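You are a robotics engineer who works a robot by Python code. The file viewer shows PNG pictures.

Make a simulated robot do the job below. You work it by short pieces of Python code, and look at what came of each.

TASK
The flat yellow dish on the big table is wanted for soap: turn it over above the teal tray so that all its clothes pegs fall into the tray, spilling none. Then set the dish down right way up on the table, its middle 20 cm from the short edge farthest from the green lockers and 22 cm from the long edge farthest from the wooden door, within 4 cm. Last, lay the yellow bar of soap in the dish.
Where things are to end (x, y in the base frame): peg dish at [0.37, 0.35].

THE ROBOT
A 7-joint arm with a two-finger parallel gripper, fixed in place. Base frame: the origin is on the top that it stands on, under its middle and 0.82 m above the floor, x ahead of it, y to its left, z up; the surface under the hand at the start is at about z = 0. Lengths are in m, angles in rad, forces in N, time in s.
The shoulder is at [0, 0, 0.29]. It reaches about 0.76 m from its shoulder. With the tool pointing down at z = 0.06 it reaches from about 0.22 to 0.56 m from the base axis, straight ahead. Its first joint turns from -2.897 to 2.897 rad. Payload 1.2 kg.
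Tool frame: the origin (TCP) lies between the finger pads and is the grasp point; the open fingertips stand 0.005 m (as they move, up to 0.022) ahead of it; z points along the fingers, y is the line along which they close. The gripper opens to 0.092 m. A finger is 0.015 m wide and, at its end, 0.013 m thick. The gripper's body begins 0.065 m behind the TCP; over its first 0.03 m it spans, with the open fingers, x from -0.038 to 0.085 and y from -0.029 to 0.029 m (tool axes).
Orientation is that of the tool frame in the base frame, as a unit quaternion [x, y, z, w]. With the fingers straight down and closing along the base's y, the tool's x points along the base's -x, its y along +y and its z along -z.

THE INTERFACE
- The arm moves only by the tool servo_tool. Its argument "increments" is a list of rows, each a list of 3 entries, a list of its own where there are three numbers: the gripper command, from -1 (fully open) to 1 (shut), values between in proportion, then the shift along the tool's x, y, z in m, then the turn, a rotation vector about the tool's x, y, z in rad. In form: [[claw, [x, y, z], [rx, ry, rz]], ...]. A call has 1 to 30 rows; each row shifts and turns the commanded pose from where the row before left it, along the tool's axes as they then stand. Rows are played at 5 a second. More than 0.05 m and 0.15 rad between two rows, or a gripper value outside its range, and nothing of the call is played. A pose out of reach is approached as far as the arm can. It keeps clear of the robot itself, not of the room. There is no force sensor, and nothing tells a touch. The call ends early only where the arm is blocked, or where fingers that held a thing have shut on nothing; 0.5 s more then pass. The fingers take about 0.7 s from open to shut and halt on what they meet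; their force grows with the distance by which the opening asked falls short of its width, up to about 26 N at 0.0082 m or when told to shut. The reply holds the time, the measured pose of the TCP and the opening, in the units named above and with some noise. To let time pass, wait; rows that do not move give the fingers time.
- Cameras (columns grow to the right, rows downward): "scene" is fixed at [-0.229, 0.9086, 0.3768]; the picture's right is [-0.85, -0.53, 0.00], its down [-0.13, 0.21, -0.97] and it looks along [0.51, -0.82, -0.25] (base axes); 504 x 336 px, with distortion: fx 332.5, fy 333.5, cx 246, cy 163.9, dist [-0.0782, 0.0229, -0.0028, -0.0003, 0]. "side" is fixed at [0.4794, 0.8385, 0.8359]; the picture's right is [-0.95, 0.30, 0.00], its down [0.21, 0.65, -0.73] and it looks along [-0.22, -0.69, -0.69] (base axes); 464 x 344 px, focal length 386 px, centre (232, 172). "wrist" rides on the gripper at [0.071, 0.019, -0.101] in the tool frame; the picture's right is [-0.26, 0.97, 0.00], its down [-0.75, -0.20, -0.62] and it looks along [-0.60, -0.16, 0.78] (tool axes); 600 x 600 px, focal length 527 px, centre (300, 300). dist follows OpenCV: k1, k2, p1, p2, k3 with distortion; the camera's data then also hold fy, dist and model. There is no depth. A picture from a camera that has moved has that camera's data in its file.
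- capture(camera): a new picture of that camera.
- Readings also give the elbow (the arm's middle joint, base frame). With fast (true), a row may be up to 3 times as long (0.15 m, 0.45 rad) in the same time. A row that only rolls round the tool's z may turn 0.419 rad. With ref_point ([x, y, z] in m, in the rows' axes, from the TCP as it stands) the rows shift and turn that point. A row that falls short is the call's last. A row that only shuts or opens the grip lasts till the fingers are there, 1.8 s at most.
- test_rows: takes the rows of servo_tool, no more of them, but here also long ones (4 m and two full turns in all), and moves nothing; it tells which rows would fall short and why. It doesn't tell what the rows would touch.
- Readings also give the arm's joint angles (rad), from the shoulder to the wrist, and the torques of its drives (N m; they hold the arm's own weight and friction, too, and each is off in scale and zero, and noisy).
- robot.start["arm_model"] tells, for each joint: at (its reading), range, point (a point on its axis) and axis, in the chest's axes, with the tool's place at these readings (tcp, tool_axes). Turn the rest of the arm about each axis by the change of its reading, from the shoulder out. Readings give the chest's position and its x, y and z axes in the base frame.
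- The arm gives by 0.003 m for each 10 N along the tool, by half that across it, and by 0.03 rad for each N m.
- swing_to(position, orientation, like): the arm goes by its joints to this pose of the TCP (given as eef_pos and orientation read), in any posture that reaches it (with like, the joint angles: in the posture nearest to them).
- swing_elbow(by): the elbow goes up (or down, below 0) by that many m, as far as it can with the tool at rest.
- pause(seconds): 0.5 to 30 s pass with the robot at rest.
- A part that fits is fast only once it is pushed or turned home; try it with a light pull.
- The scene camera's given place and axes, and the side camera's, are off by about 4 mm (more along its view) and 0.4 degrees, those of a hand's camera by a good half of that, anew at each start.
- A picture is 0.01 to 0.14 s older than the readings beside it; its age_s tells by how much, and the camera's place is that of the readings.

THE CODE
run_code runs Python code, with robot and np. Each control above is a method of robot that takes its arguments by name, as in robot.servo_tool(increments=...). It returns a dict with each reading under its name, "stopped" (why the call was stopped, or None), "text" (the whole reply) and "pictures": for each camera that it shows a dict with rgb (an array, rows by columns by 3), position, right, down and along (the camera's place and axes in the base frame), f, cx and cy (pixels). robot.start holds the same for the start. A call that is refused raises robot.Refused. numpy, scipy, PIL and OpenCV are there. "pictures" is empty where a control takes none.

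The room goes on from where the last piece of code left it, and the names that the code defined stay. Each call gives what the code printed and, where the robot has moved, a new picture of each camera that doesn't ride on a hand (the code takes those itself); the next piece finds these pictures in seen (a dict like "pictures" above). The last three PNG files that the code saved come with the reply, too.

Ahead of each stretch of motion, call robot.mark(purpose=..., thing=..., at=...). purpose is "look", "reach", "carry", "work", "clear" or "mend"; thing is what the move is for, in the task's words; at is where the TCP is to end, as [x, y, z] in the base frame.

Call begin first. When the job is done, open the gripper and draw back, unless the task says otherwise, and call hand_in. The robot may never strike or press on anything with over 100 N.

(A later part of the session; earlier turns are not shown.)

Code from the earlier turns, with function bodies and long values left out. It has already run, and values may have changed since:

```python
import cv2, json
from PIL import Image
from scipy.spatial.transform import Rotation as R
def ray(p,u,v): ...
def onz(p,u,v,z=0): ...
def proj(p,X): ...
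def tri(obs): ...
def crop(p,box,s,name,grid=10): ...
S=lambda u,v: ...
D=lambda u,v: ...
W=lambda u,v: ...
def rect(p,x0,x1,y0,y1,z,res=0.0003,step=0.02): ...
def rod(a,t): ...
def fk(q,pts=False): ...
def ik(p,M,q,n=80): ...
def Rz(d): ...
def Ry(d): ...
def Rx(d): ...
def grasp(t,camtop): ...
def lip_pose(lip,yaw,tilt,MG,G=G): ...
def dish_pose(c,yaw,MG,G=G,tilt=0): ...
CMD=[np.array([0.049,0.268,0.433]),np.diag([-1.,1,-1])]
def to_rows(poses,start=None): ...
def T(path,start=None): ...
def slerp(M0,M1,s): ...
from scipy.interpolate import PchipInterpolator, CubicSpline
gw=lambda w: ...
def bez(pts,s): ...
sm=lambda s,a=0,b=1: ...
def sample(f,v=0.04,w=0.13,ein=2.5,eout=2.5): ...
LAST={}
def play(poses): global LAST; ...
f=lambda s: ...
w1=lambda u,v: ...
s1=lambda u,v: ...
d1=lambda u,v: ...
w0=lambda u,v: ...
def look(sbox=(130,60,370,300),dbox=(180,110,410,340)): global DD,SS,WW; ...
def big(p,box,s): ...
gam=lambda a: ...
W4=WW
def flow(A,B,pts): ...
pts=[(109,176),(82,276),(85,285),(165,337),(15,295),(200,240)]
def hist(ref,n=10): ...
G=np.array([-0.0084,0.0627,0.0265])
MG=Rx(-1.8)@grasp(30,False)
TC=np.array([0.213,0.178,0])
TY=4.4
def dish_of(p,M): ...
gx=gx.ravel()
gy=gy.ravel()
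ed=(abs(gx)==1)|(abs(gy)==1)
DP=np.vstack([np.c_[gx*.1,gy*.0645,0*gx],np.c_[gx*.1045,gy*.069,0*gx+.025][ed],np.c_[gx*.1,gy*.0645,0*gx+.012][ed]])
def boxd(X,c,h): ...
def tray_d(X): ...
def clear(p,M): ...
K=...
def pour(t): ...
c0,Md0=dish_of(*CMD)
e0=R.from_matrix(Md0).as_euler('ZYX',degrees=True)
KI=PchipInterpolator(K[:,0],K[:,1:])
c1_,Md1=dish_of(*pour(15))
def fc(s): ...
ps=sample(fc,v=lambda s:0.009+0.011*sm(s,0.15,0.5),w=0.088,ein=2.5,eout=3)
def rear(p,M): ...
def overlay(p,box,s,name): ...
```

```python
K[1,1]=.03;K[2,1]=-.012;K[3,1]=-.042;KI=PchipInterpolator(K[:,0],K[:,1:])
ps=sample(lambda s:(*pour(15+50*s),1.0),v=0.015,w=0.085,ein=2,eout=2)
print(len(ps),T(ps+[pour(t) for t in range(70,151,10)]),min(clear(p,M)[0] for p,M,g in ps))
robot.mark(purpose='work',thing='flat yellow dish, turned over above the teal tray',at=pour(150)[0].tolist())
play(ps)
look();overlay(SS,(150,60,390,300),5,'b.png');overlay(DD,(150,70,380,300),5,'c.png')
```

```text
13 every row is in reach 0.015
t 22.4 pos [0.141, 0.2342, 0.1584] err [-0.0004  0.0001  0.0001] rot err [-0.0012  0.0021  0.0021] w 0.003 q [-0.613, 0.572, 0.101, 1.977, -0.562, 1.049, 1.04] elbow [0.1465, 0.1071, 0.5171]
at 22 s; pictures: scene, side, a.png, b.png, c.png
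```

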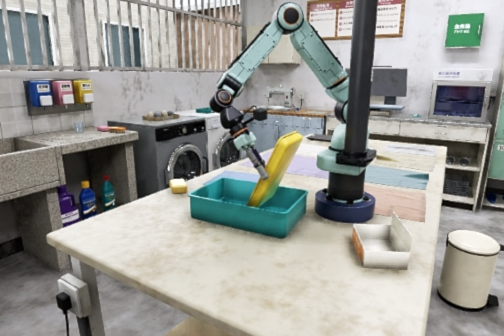

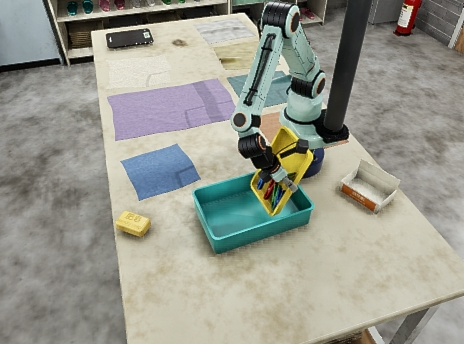

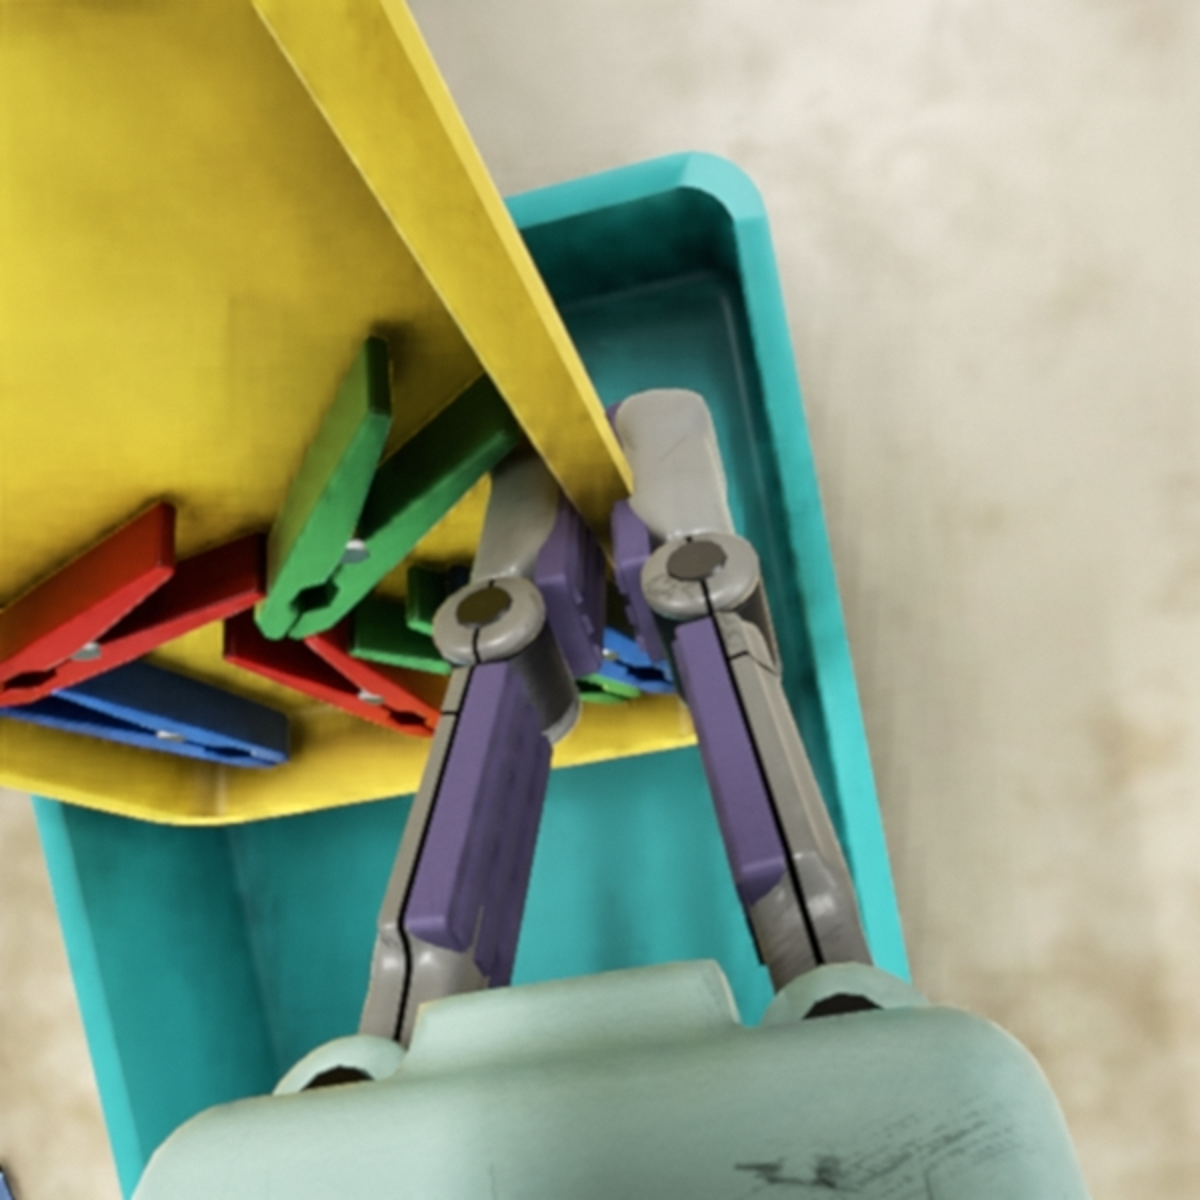

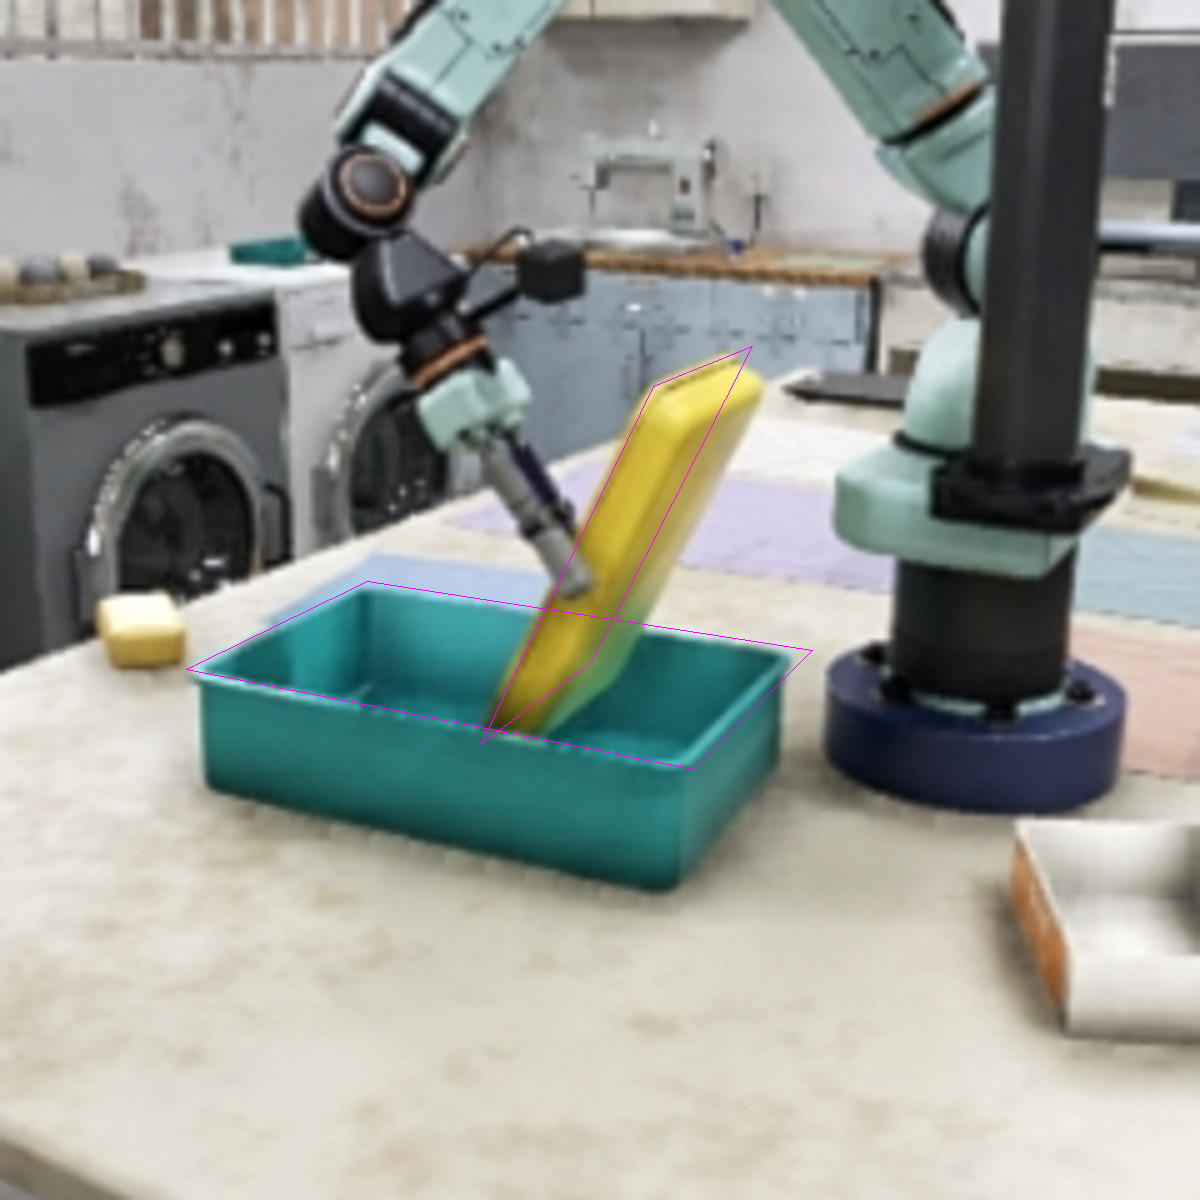

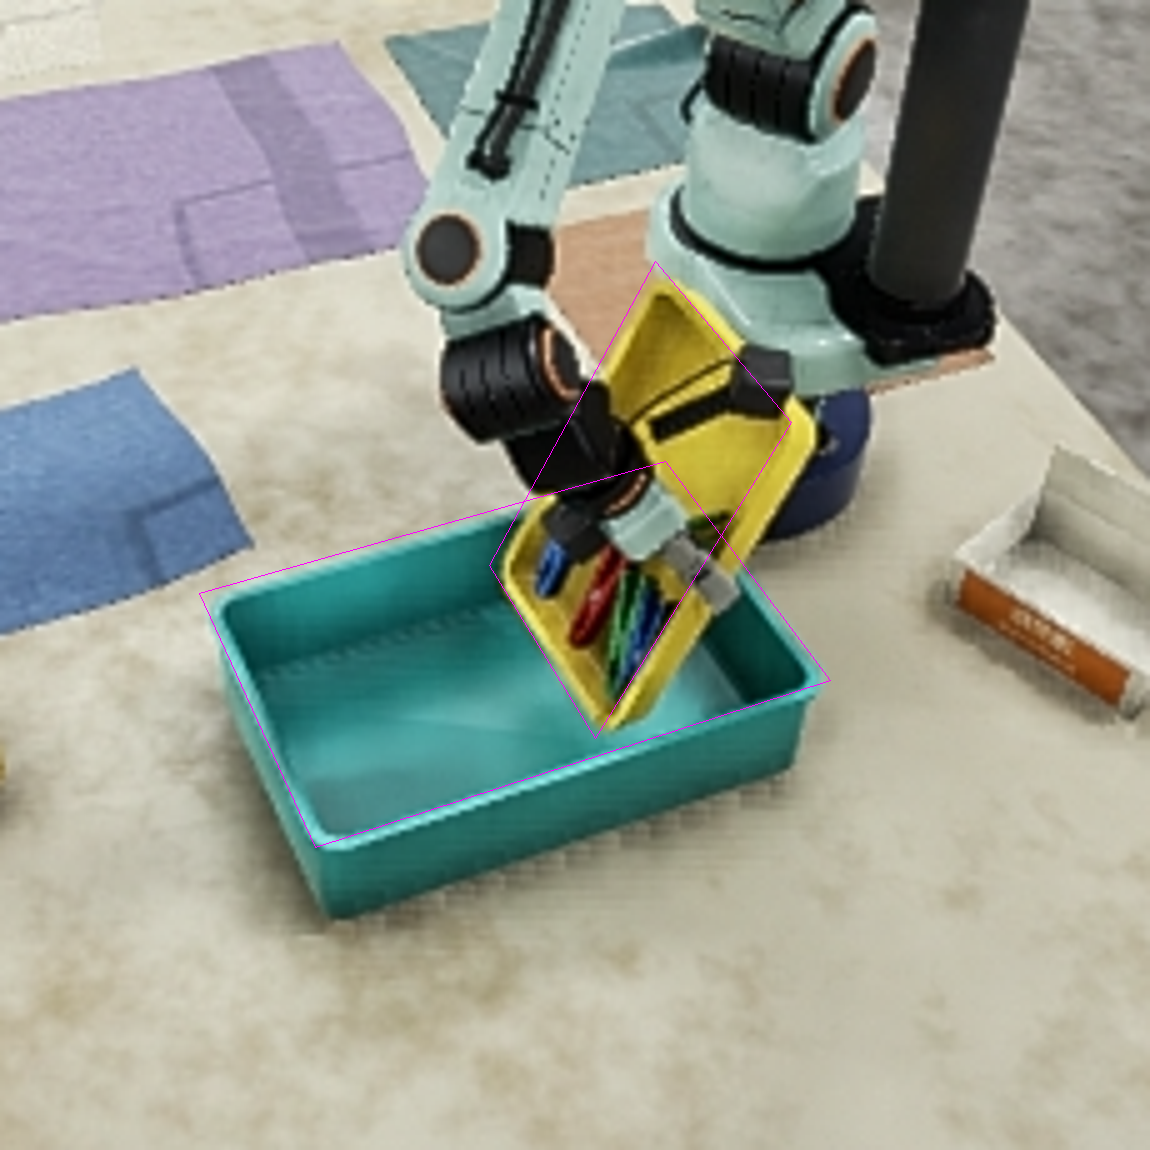

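```python
ps=sample(lambda s:(*pour(65+85*s),1.0),v=0.013,w=0.075,ein=2,eout=3)
print(len(ps),T(ps),min(clear(p,M)[0] for p,M,g in ps))
play(ps)
look();overlay(SS,(130,60,370,300),5,'b.png');overlay(DD,(150,70,380,300),5,'c.png')
```

```text
24 every row is in reach 0.014
t 27.6 pos [0.2432, 0.2288, 0.23] err [ 0.0001 -0.0019 -0.0002] rot err [-0.0005  0.0011  0.0008] w 0.003 q [0.185, 2.005, 1.663, 1.265, 0.278, 1.916, 1.389] elbow [0.2634, -0.0168, 0.171]
at 28 s; pictures: scene, side, a.png, b.png, c.png
```

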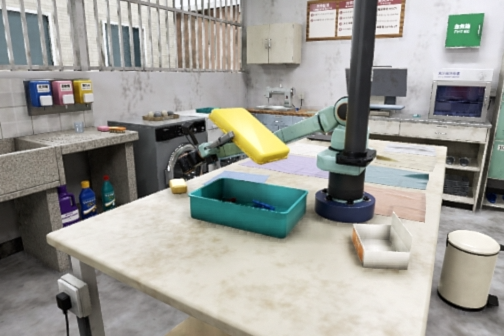

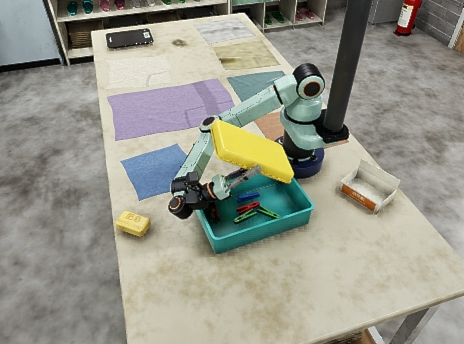

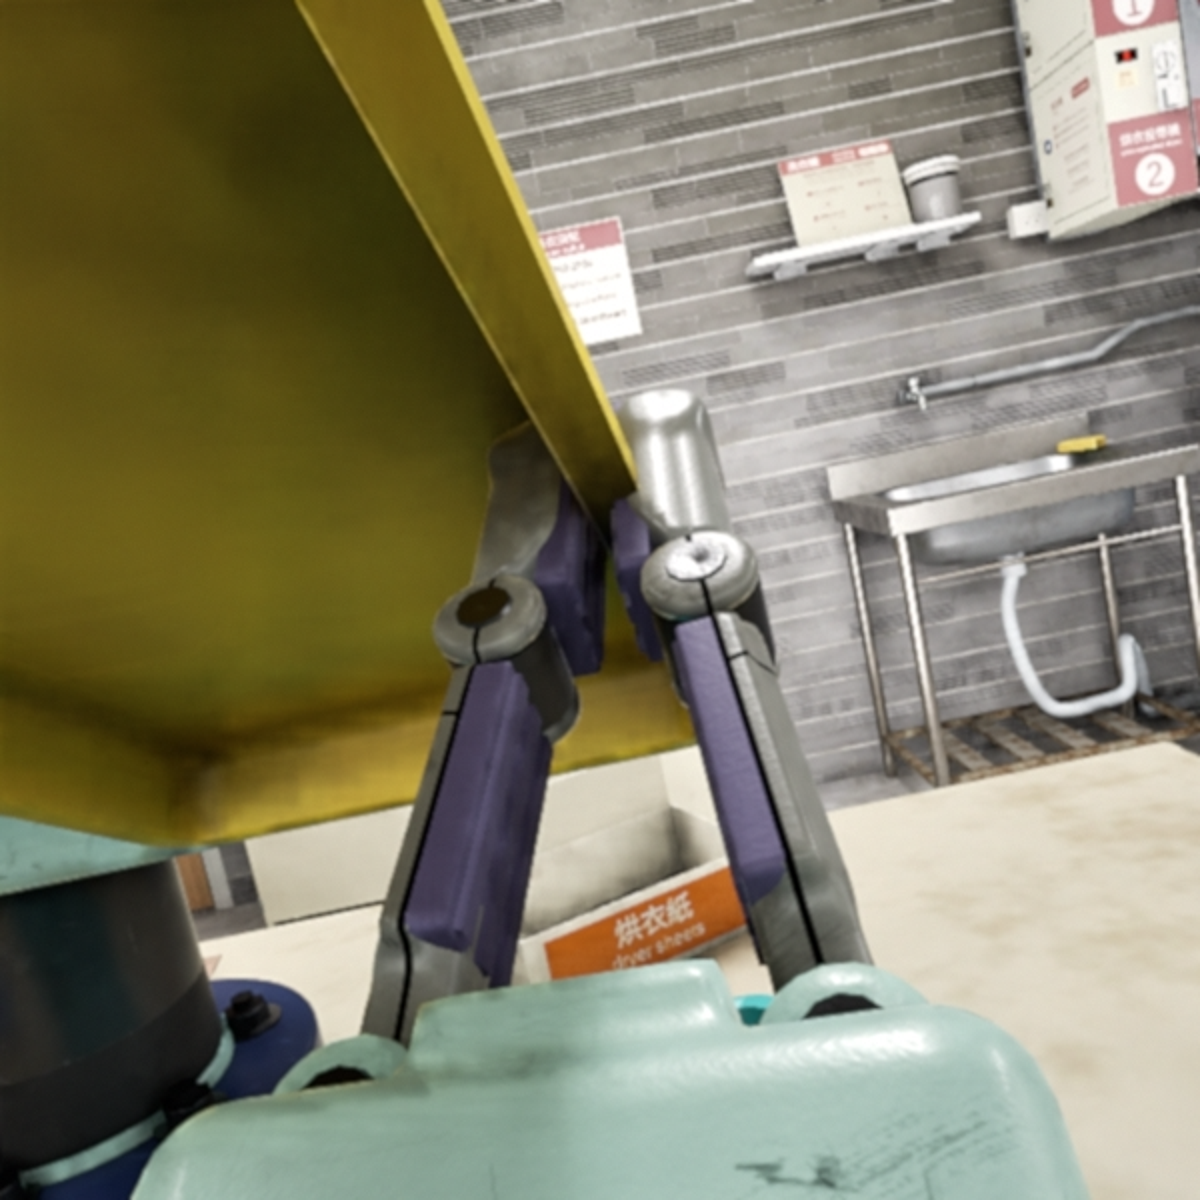

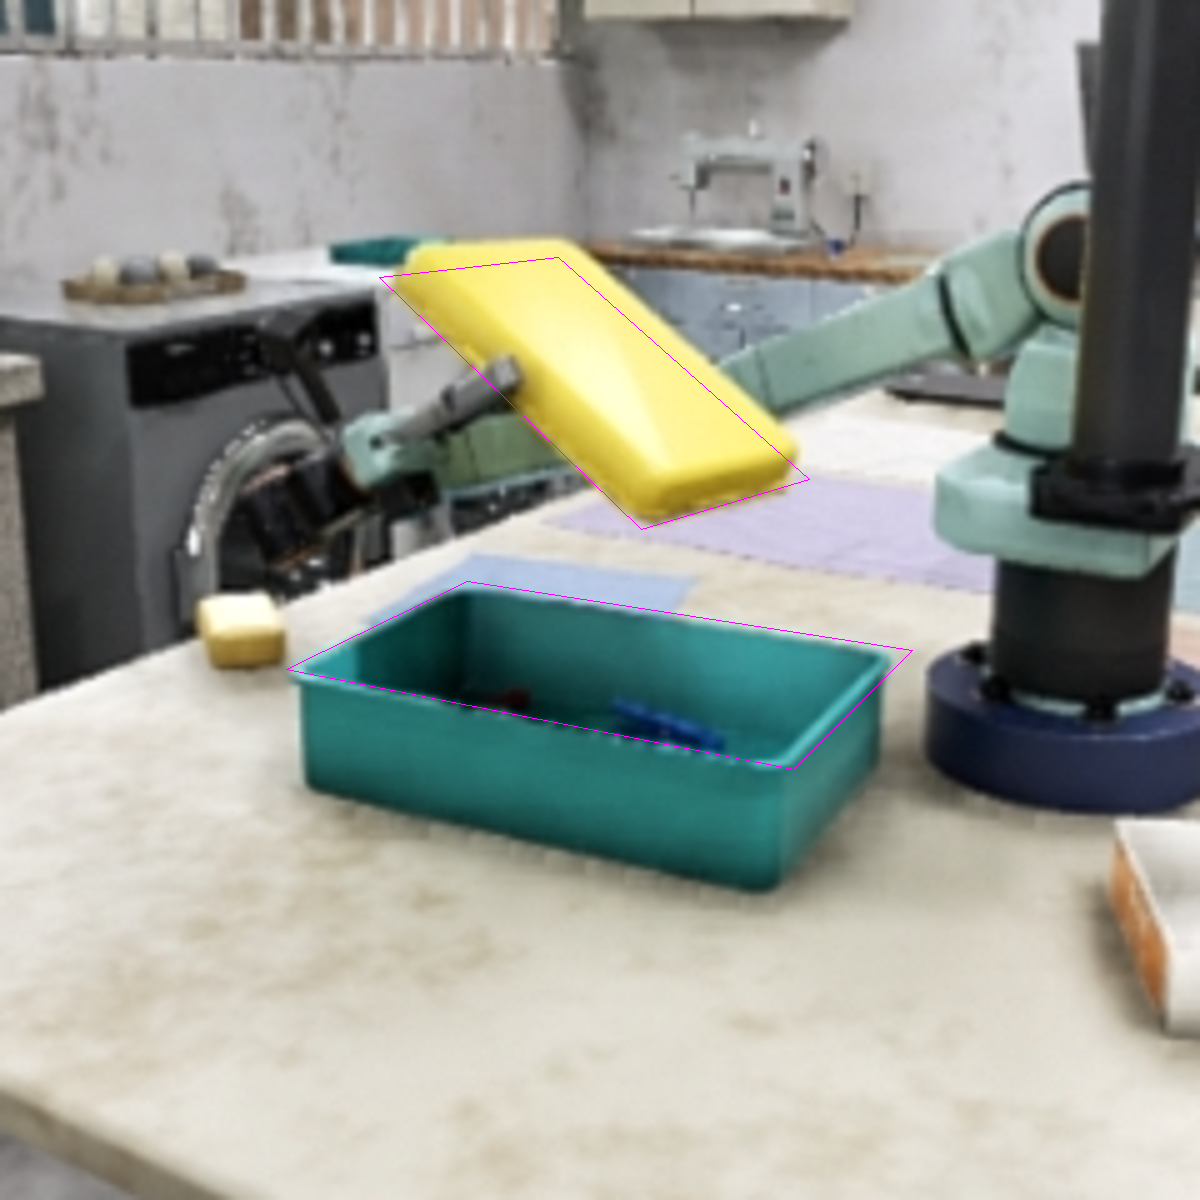

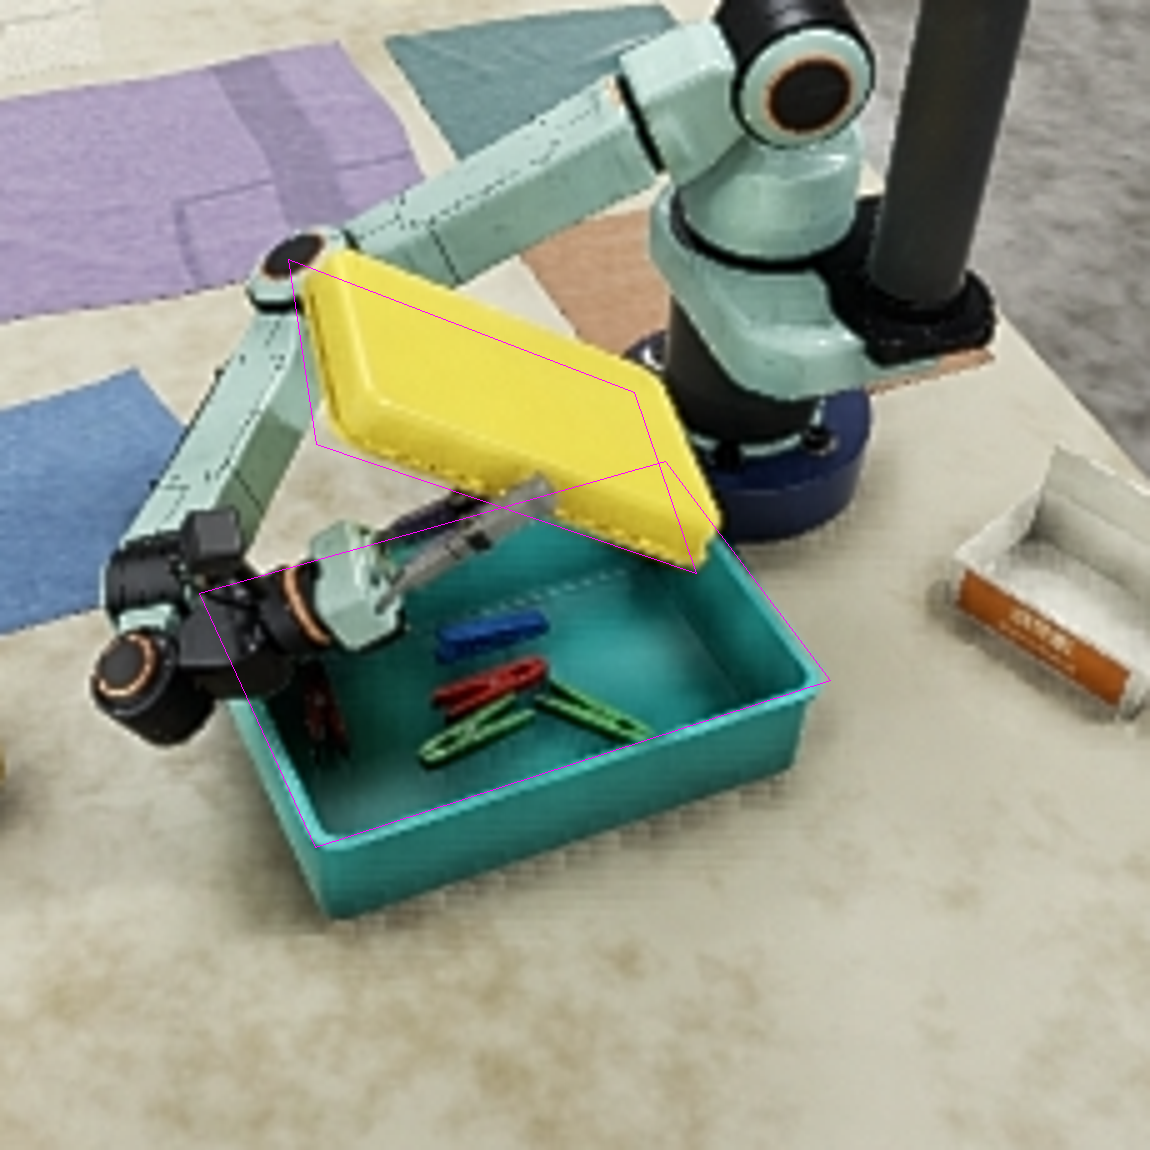

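```python
c0,Md0=dish_of(*CMD);print(c0)
CT=np.array([0.371,0.360,0]);YT=-8
def fb(s):
    c=bez([c0,[.235,.2,.245],[.29,.29,.22],[.372,.385,.16],CT+[0,0.008,0.035]],s)
    u=min(s/0.88,1);tl=150*(1-(1.35*u-0.35*u**3.857))
    Md=Rz(-10+(YT+10)*s)@Ry(tl)@Rx(-0.4*s)
    return c+Md@G,Md@MG,1.0
ps=sample(fb,v=0.022,w=0.122,ein=2,eout=3)
print(len(ps),T(ps[:30]))
q=np.array(LAST['joint angles'])
for p,M,g in ps:
    q,e=ik(p,M,q,40);J=fk(q,True)[2];print(p.round(3),np.array(clear(p,M)),q.round(2),round(e,4),J[5].round(2))
```

```text
[0.212  0.1725 0.2489]
29 every row is in reach
[0.244 0.231 0.231] [0.098 0.173] [0.16 1.92 1.59 1.24 0.41 1.95 1.18] 0.0 [0.42 0.21 0.14]
[0.248 0.234 0.232] [0.091 0.166] [0.14 1.83 1.54 1.2  0.37 1.97 1.16] 0.0 [0.43 0.21 0.16]
[0.253 0.238 0.234] [0.082 0.157] [0.12 1.75 1.49 1.16 0.28 1.98 1.2 ] 0.0 [0.44 0.21 0.18]
[0.258 0.242 0.236] [0.075 0.15 ] [0.09 1.67 1.44 1.12 0.19 1.98 1.24] 0.0 [0.45 0.21 0.2 ]
[0.263 0.248 0.238] [0.069 0.144] [0.06 1.59 1.38 1.09 0.11 1.99 1.26] 0.0 [0.46 0.22 0.23]
[0.267 0.254 0.24 ] [0.064 0.139] [0.03 1.5  1.31 1.05 0.05 1.98 1.26] 0.0 [0.46 0.23 0.25]
[0.272 0.26  0.241] [0.06  0.135] [-0.01  1.42  1.24  1.02  0.01  1.97  1.24] 0.0 [0.46 0.23 0.28]
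[0.277 0.267 0.242] [0.057 0.132] [-0.05  1.34  1.15  0.99 -0.02  1.95  1.21] 0.0 [0.46 0.24 0.3 ]
[0.281 0.274 0.243] [0.056 0.131] [-0.09  1.26  1.07  0.97 -0.04  1.93  1.18] 0.0 [0.46 0.25 0.32]
[0.286 0.282 0.243] [0.055 0.13 ] [-0.14  1.19  0.97  0.96 -0.06  1.89  1.15] 0.0 [0.45 0.26 0.35]
[0.29  0.29  0.243] [0.056 0.131] [-0.19  1.12  0.88  0.96 -0.07  1.84  1.12] 0.0 [0.44 0.27 0.36]
[0.295 0.299 0.243] [0.056 0.131] [-0.25  1.05  0.78  0.96 -0.09  1.79  1.1 ] 0.0 [0.43 0.28 0.38]
[0.299 0.308 0.241] [0.056 0.131] [-0.31  0.99  0.67  0.97 -0.1   1.72  1.09] 0.0 [0.42 0.29 0.4 ]
[0.304 0.318 0.239] [0.056 0.131] [-0.39  0.93  0.56  0.99 -0.12  1.65  1.08] 0.0 [0.4  0.31 0.41]
[0.308 0.328 0.236] [0.057 0.132] [-0.47  0.88  0.43  1.01 -0.13  1.58  1.07] 0.0 [0.39 0.32 0.41]
[0.313 0.338 0.232] [0.059 0.134] [-0.57  0.84  0.3   1.03 -0.13  1.5   1.07] 0.0 [0.37 0.33 0.42]
[0.317 0.349 0.227] [0.062 0.136] [-0.68  0.82  0.16  1.05 -0.12  1.41  1.06] 0.0 [0.35 0.35 0.42]
[0.323 0.36  0.22 ] [0.067 0.138] [-0.8   0.81  0.02  1.07 -0.1   1.32  1.05] 0.0 [0.34 0.36 0.42]
[0.328 0.372 0.212] [0.075 0.139] [-0.92  0.81 -0.1   1.09 -0.05  1.24  1.03] 0.0 [0.32 0.38 0.41]
[0.334 0.384 0.202] [0.079 0.139] [-1.03  0.84 -0.21  1.1   0.    1.15  1.02] 0.0 [0.3  0.4  0.39]
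[0.341 0.397 0.188] [0.077 0.137] [-1.12  0.89 -0.31  1.1   0.07  1.07  1.02] 0.0 [0.29 0.41 0.38]
[0.348 0.409 0.171] [0.067 0.131] [-1.19  0.96 -0.37  1.08  0.12  0.99  1.02] 0.0 [0.28 0.43 0.35]
[0.355 0.419 0.154] [0.052 0.121] [-1.23  1.03 -0.4   1.04  0.17  0.95  1.03] 0.0 [0.27 0.44 0.33]
[0.361 0.426 0.134] [0.038 0.106] [-1.24  1.11 -0.42  0.99  0.19  0.92  1.04] 0.0 [0.27 0.45 0.31]
[0.366 0.431 0.114] [0.026 0.088] [-1.23  1.17 -0.42  0.94  0.2   0.9   1.06] 0.0 [0.27 0.45 0.28]
[0.37  0.433 0.093] [0.025 0.067] [-1.21  1.23 -0.4   0.89  0.2   0.89  1.07] 0.0 [0.27 0.45 0.26]
[0.371 0.433 0.075] [0.021 0.049] [-1.2   1.27 -0.4   0.88  0.2   0.87  1.08] 0.0 [0.28 0.45 0.24]
[0.371 0.432 0.065] [0.02  0.038] [-1.2   1.29 -0.39  0.87  0.2   0.85  1.08] 0.0 [0.28 0.45 0.23]
[0.371 0.431 0.061] [0.019 0.035] [-1.2   1.3  -0.39  0.87  0.2   0.84  1.08] 0.0 [0.28 0.45 0.23]
at 28 s; pictures: scene, side
```

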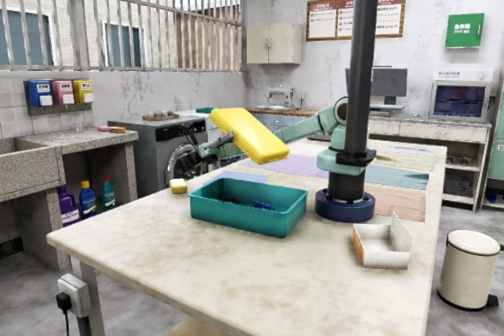

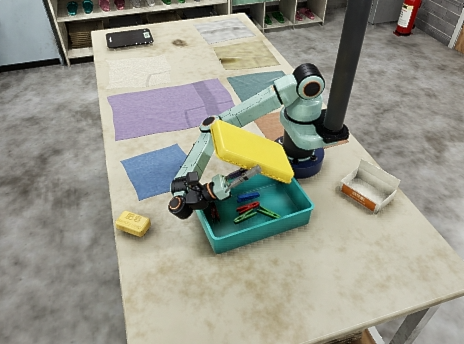

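```python
SP=0.82
ps=sample(lambda s:fb(s*SP),v=0.014,w=0.105,ein=2.5,eout=2.5)
print(len(ps),T(ps[:30]))
robot.mark(purpose='carry',thing='flat yellow dish',at=dish_pose(CT,YT,MG,G)[0].tolist())
play(ps)
look();overlay(SS,(40,60,280,300),5,'b.png');overlay(DD,(120,110,350,340),5,'c.png')
```

```text
30 every row is in reach
t 34.1 pos [0.3589, 0.4241, 0.1389] err [-0.0006 -0.0004 -0.0005] rot err [0.0035 0.0019 0.0021] w 0.003 q [-1.3, 1.115, -0.639, 1.019, -0.155, 0.913, 1.302] elbow [0.0898, 0.2548, 0.3955]
at 34 s; pictures: scene, side, a.png, b.png, c.png
```

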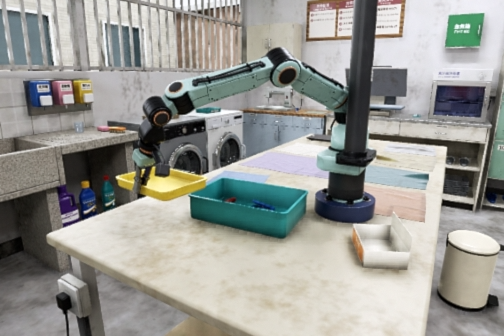

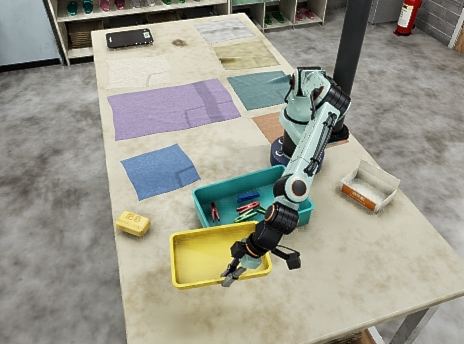

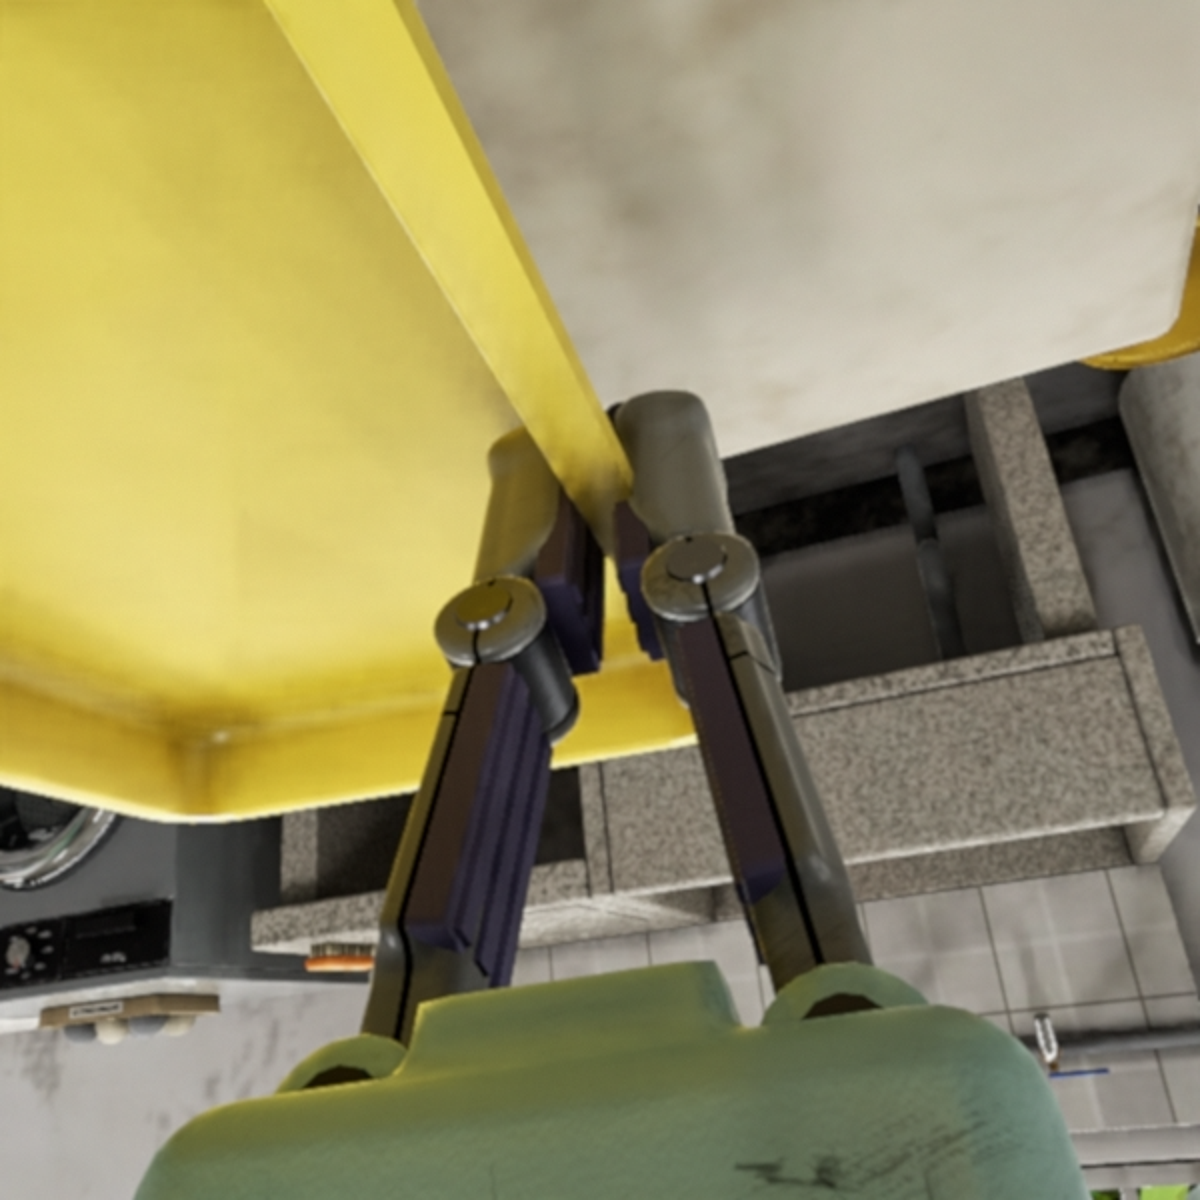

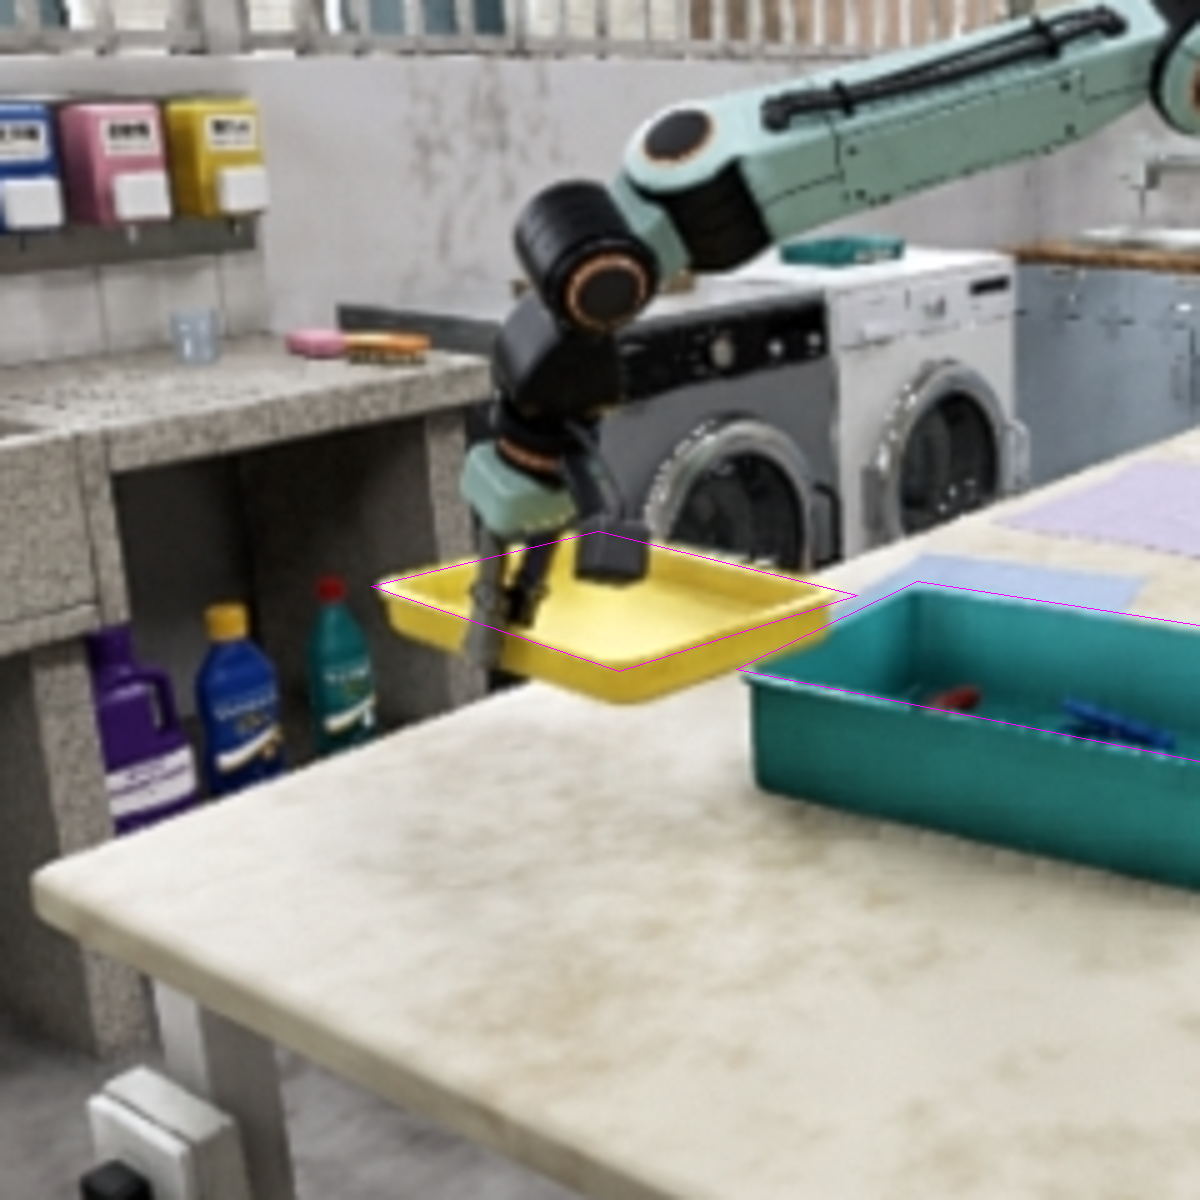

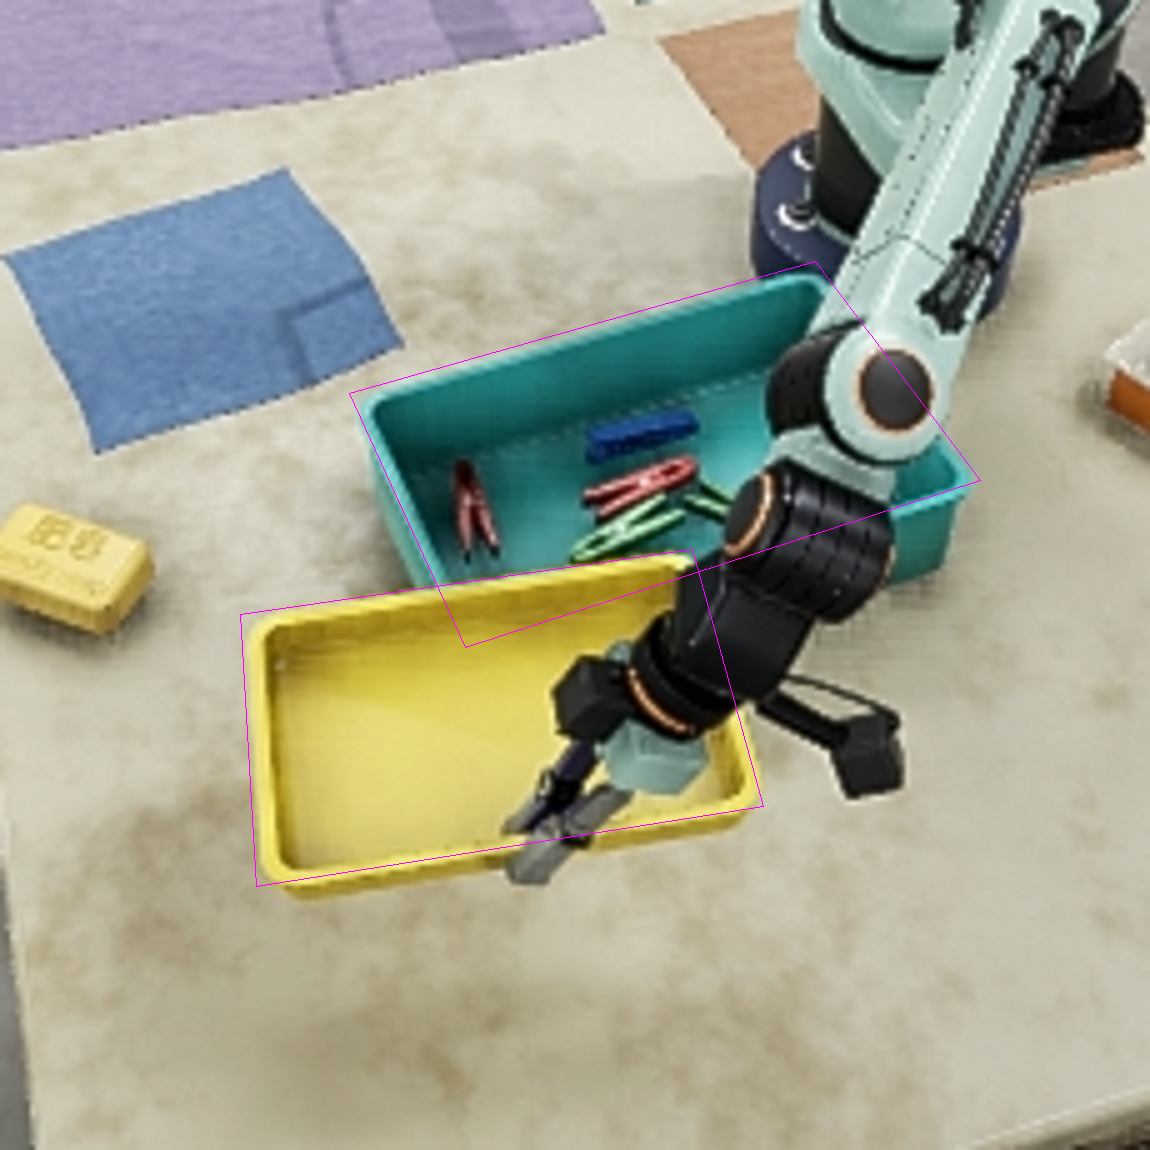

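```python
p0,M0=CMD[0].copy(),CMD[1].copy()
p1=CT+Rz(YT)@G+[0,0,0.0002];M1=Rz(YT)@Rx(-0.4)@grasp(30,False)
ps=sample(lambda s:(bez([p0,p1+[-.002,.008,.085],p1+[0,0.002,.04],p1],s),slerp(M0,M1,sm(s,0,0.7)),1.0),v=lambda s:0.012-0.004*s,ein=2.5,eout=3)
print(len(ps),T(ps),min(clear(p,M)[0] for p,M,g in ps))
if play(ps):
    robot.mark(purpose='clear',thing='flat yellow dish',at=(p1+[0,0,0.05]).tolist())
    play([(p1,M1,gw(0.026))])
look((40,60,280,300),(120,114,350,344))
```

```text
15 every row is in reach 0.011
t 37.4 pos [0.3696, 0.4223, 0.027] err [-0.0018 -0.001   0.0003] rot err [-0.0062  0.0005  0.0035] w 0.003 q [-1.269, 1.37, -0.637, 0.948, -0.154, 0.721, 1.41] elbow [0.1024, 0.2707, 0.3247]
t 38.1 pos [0.3713, 0.4219, 0.027] err [-0.0001 -0.0014  0.0003] rot err [0.0019 0.0058 0.0054] w 0.026 q [-1.267, 1.367, -0.634, 0.958, -0.157, 0.709, 1.41] elbow [0.1037, 0.2706, 0.3251]
at 38 s; pictures: scene, side, a.png, b.png, c.png
```

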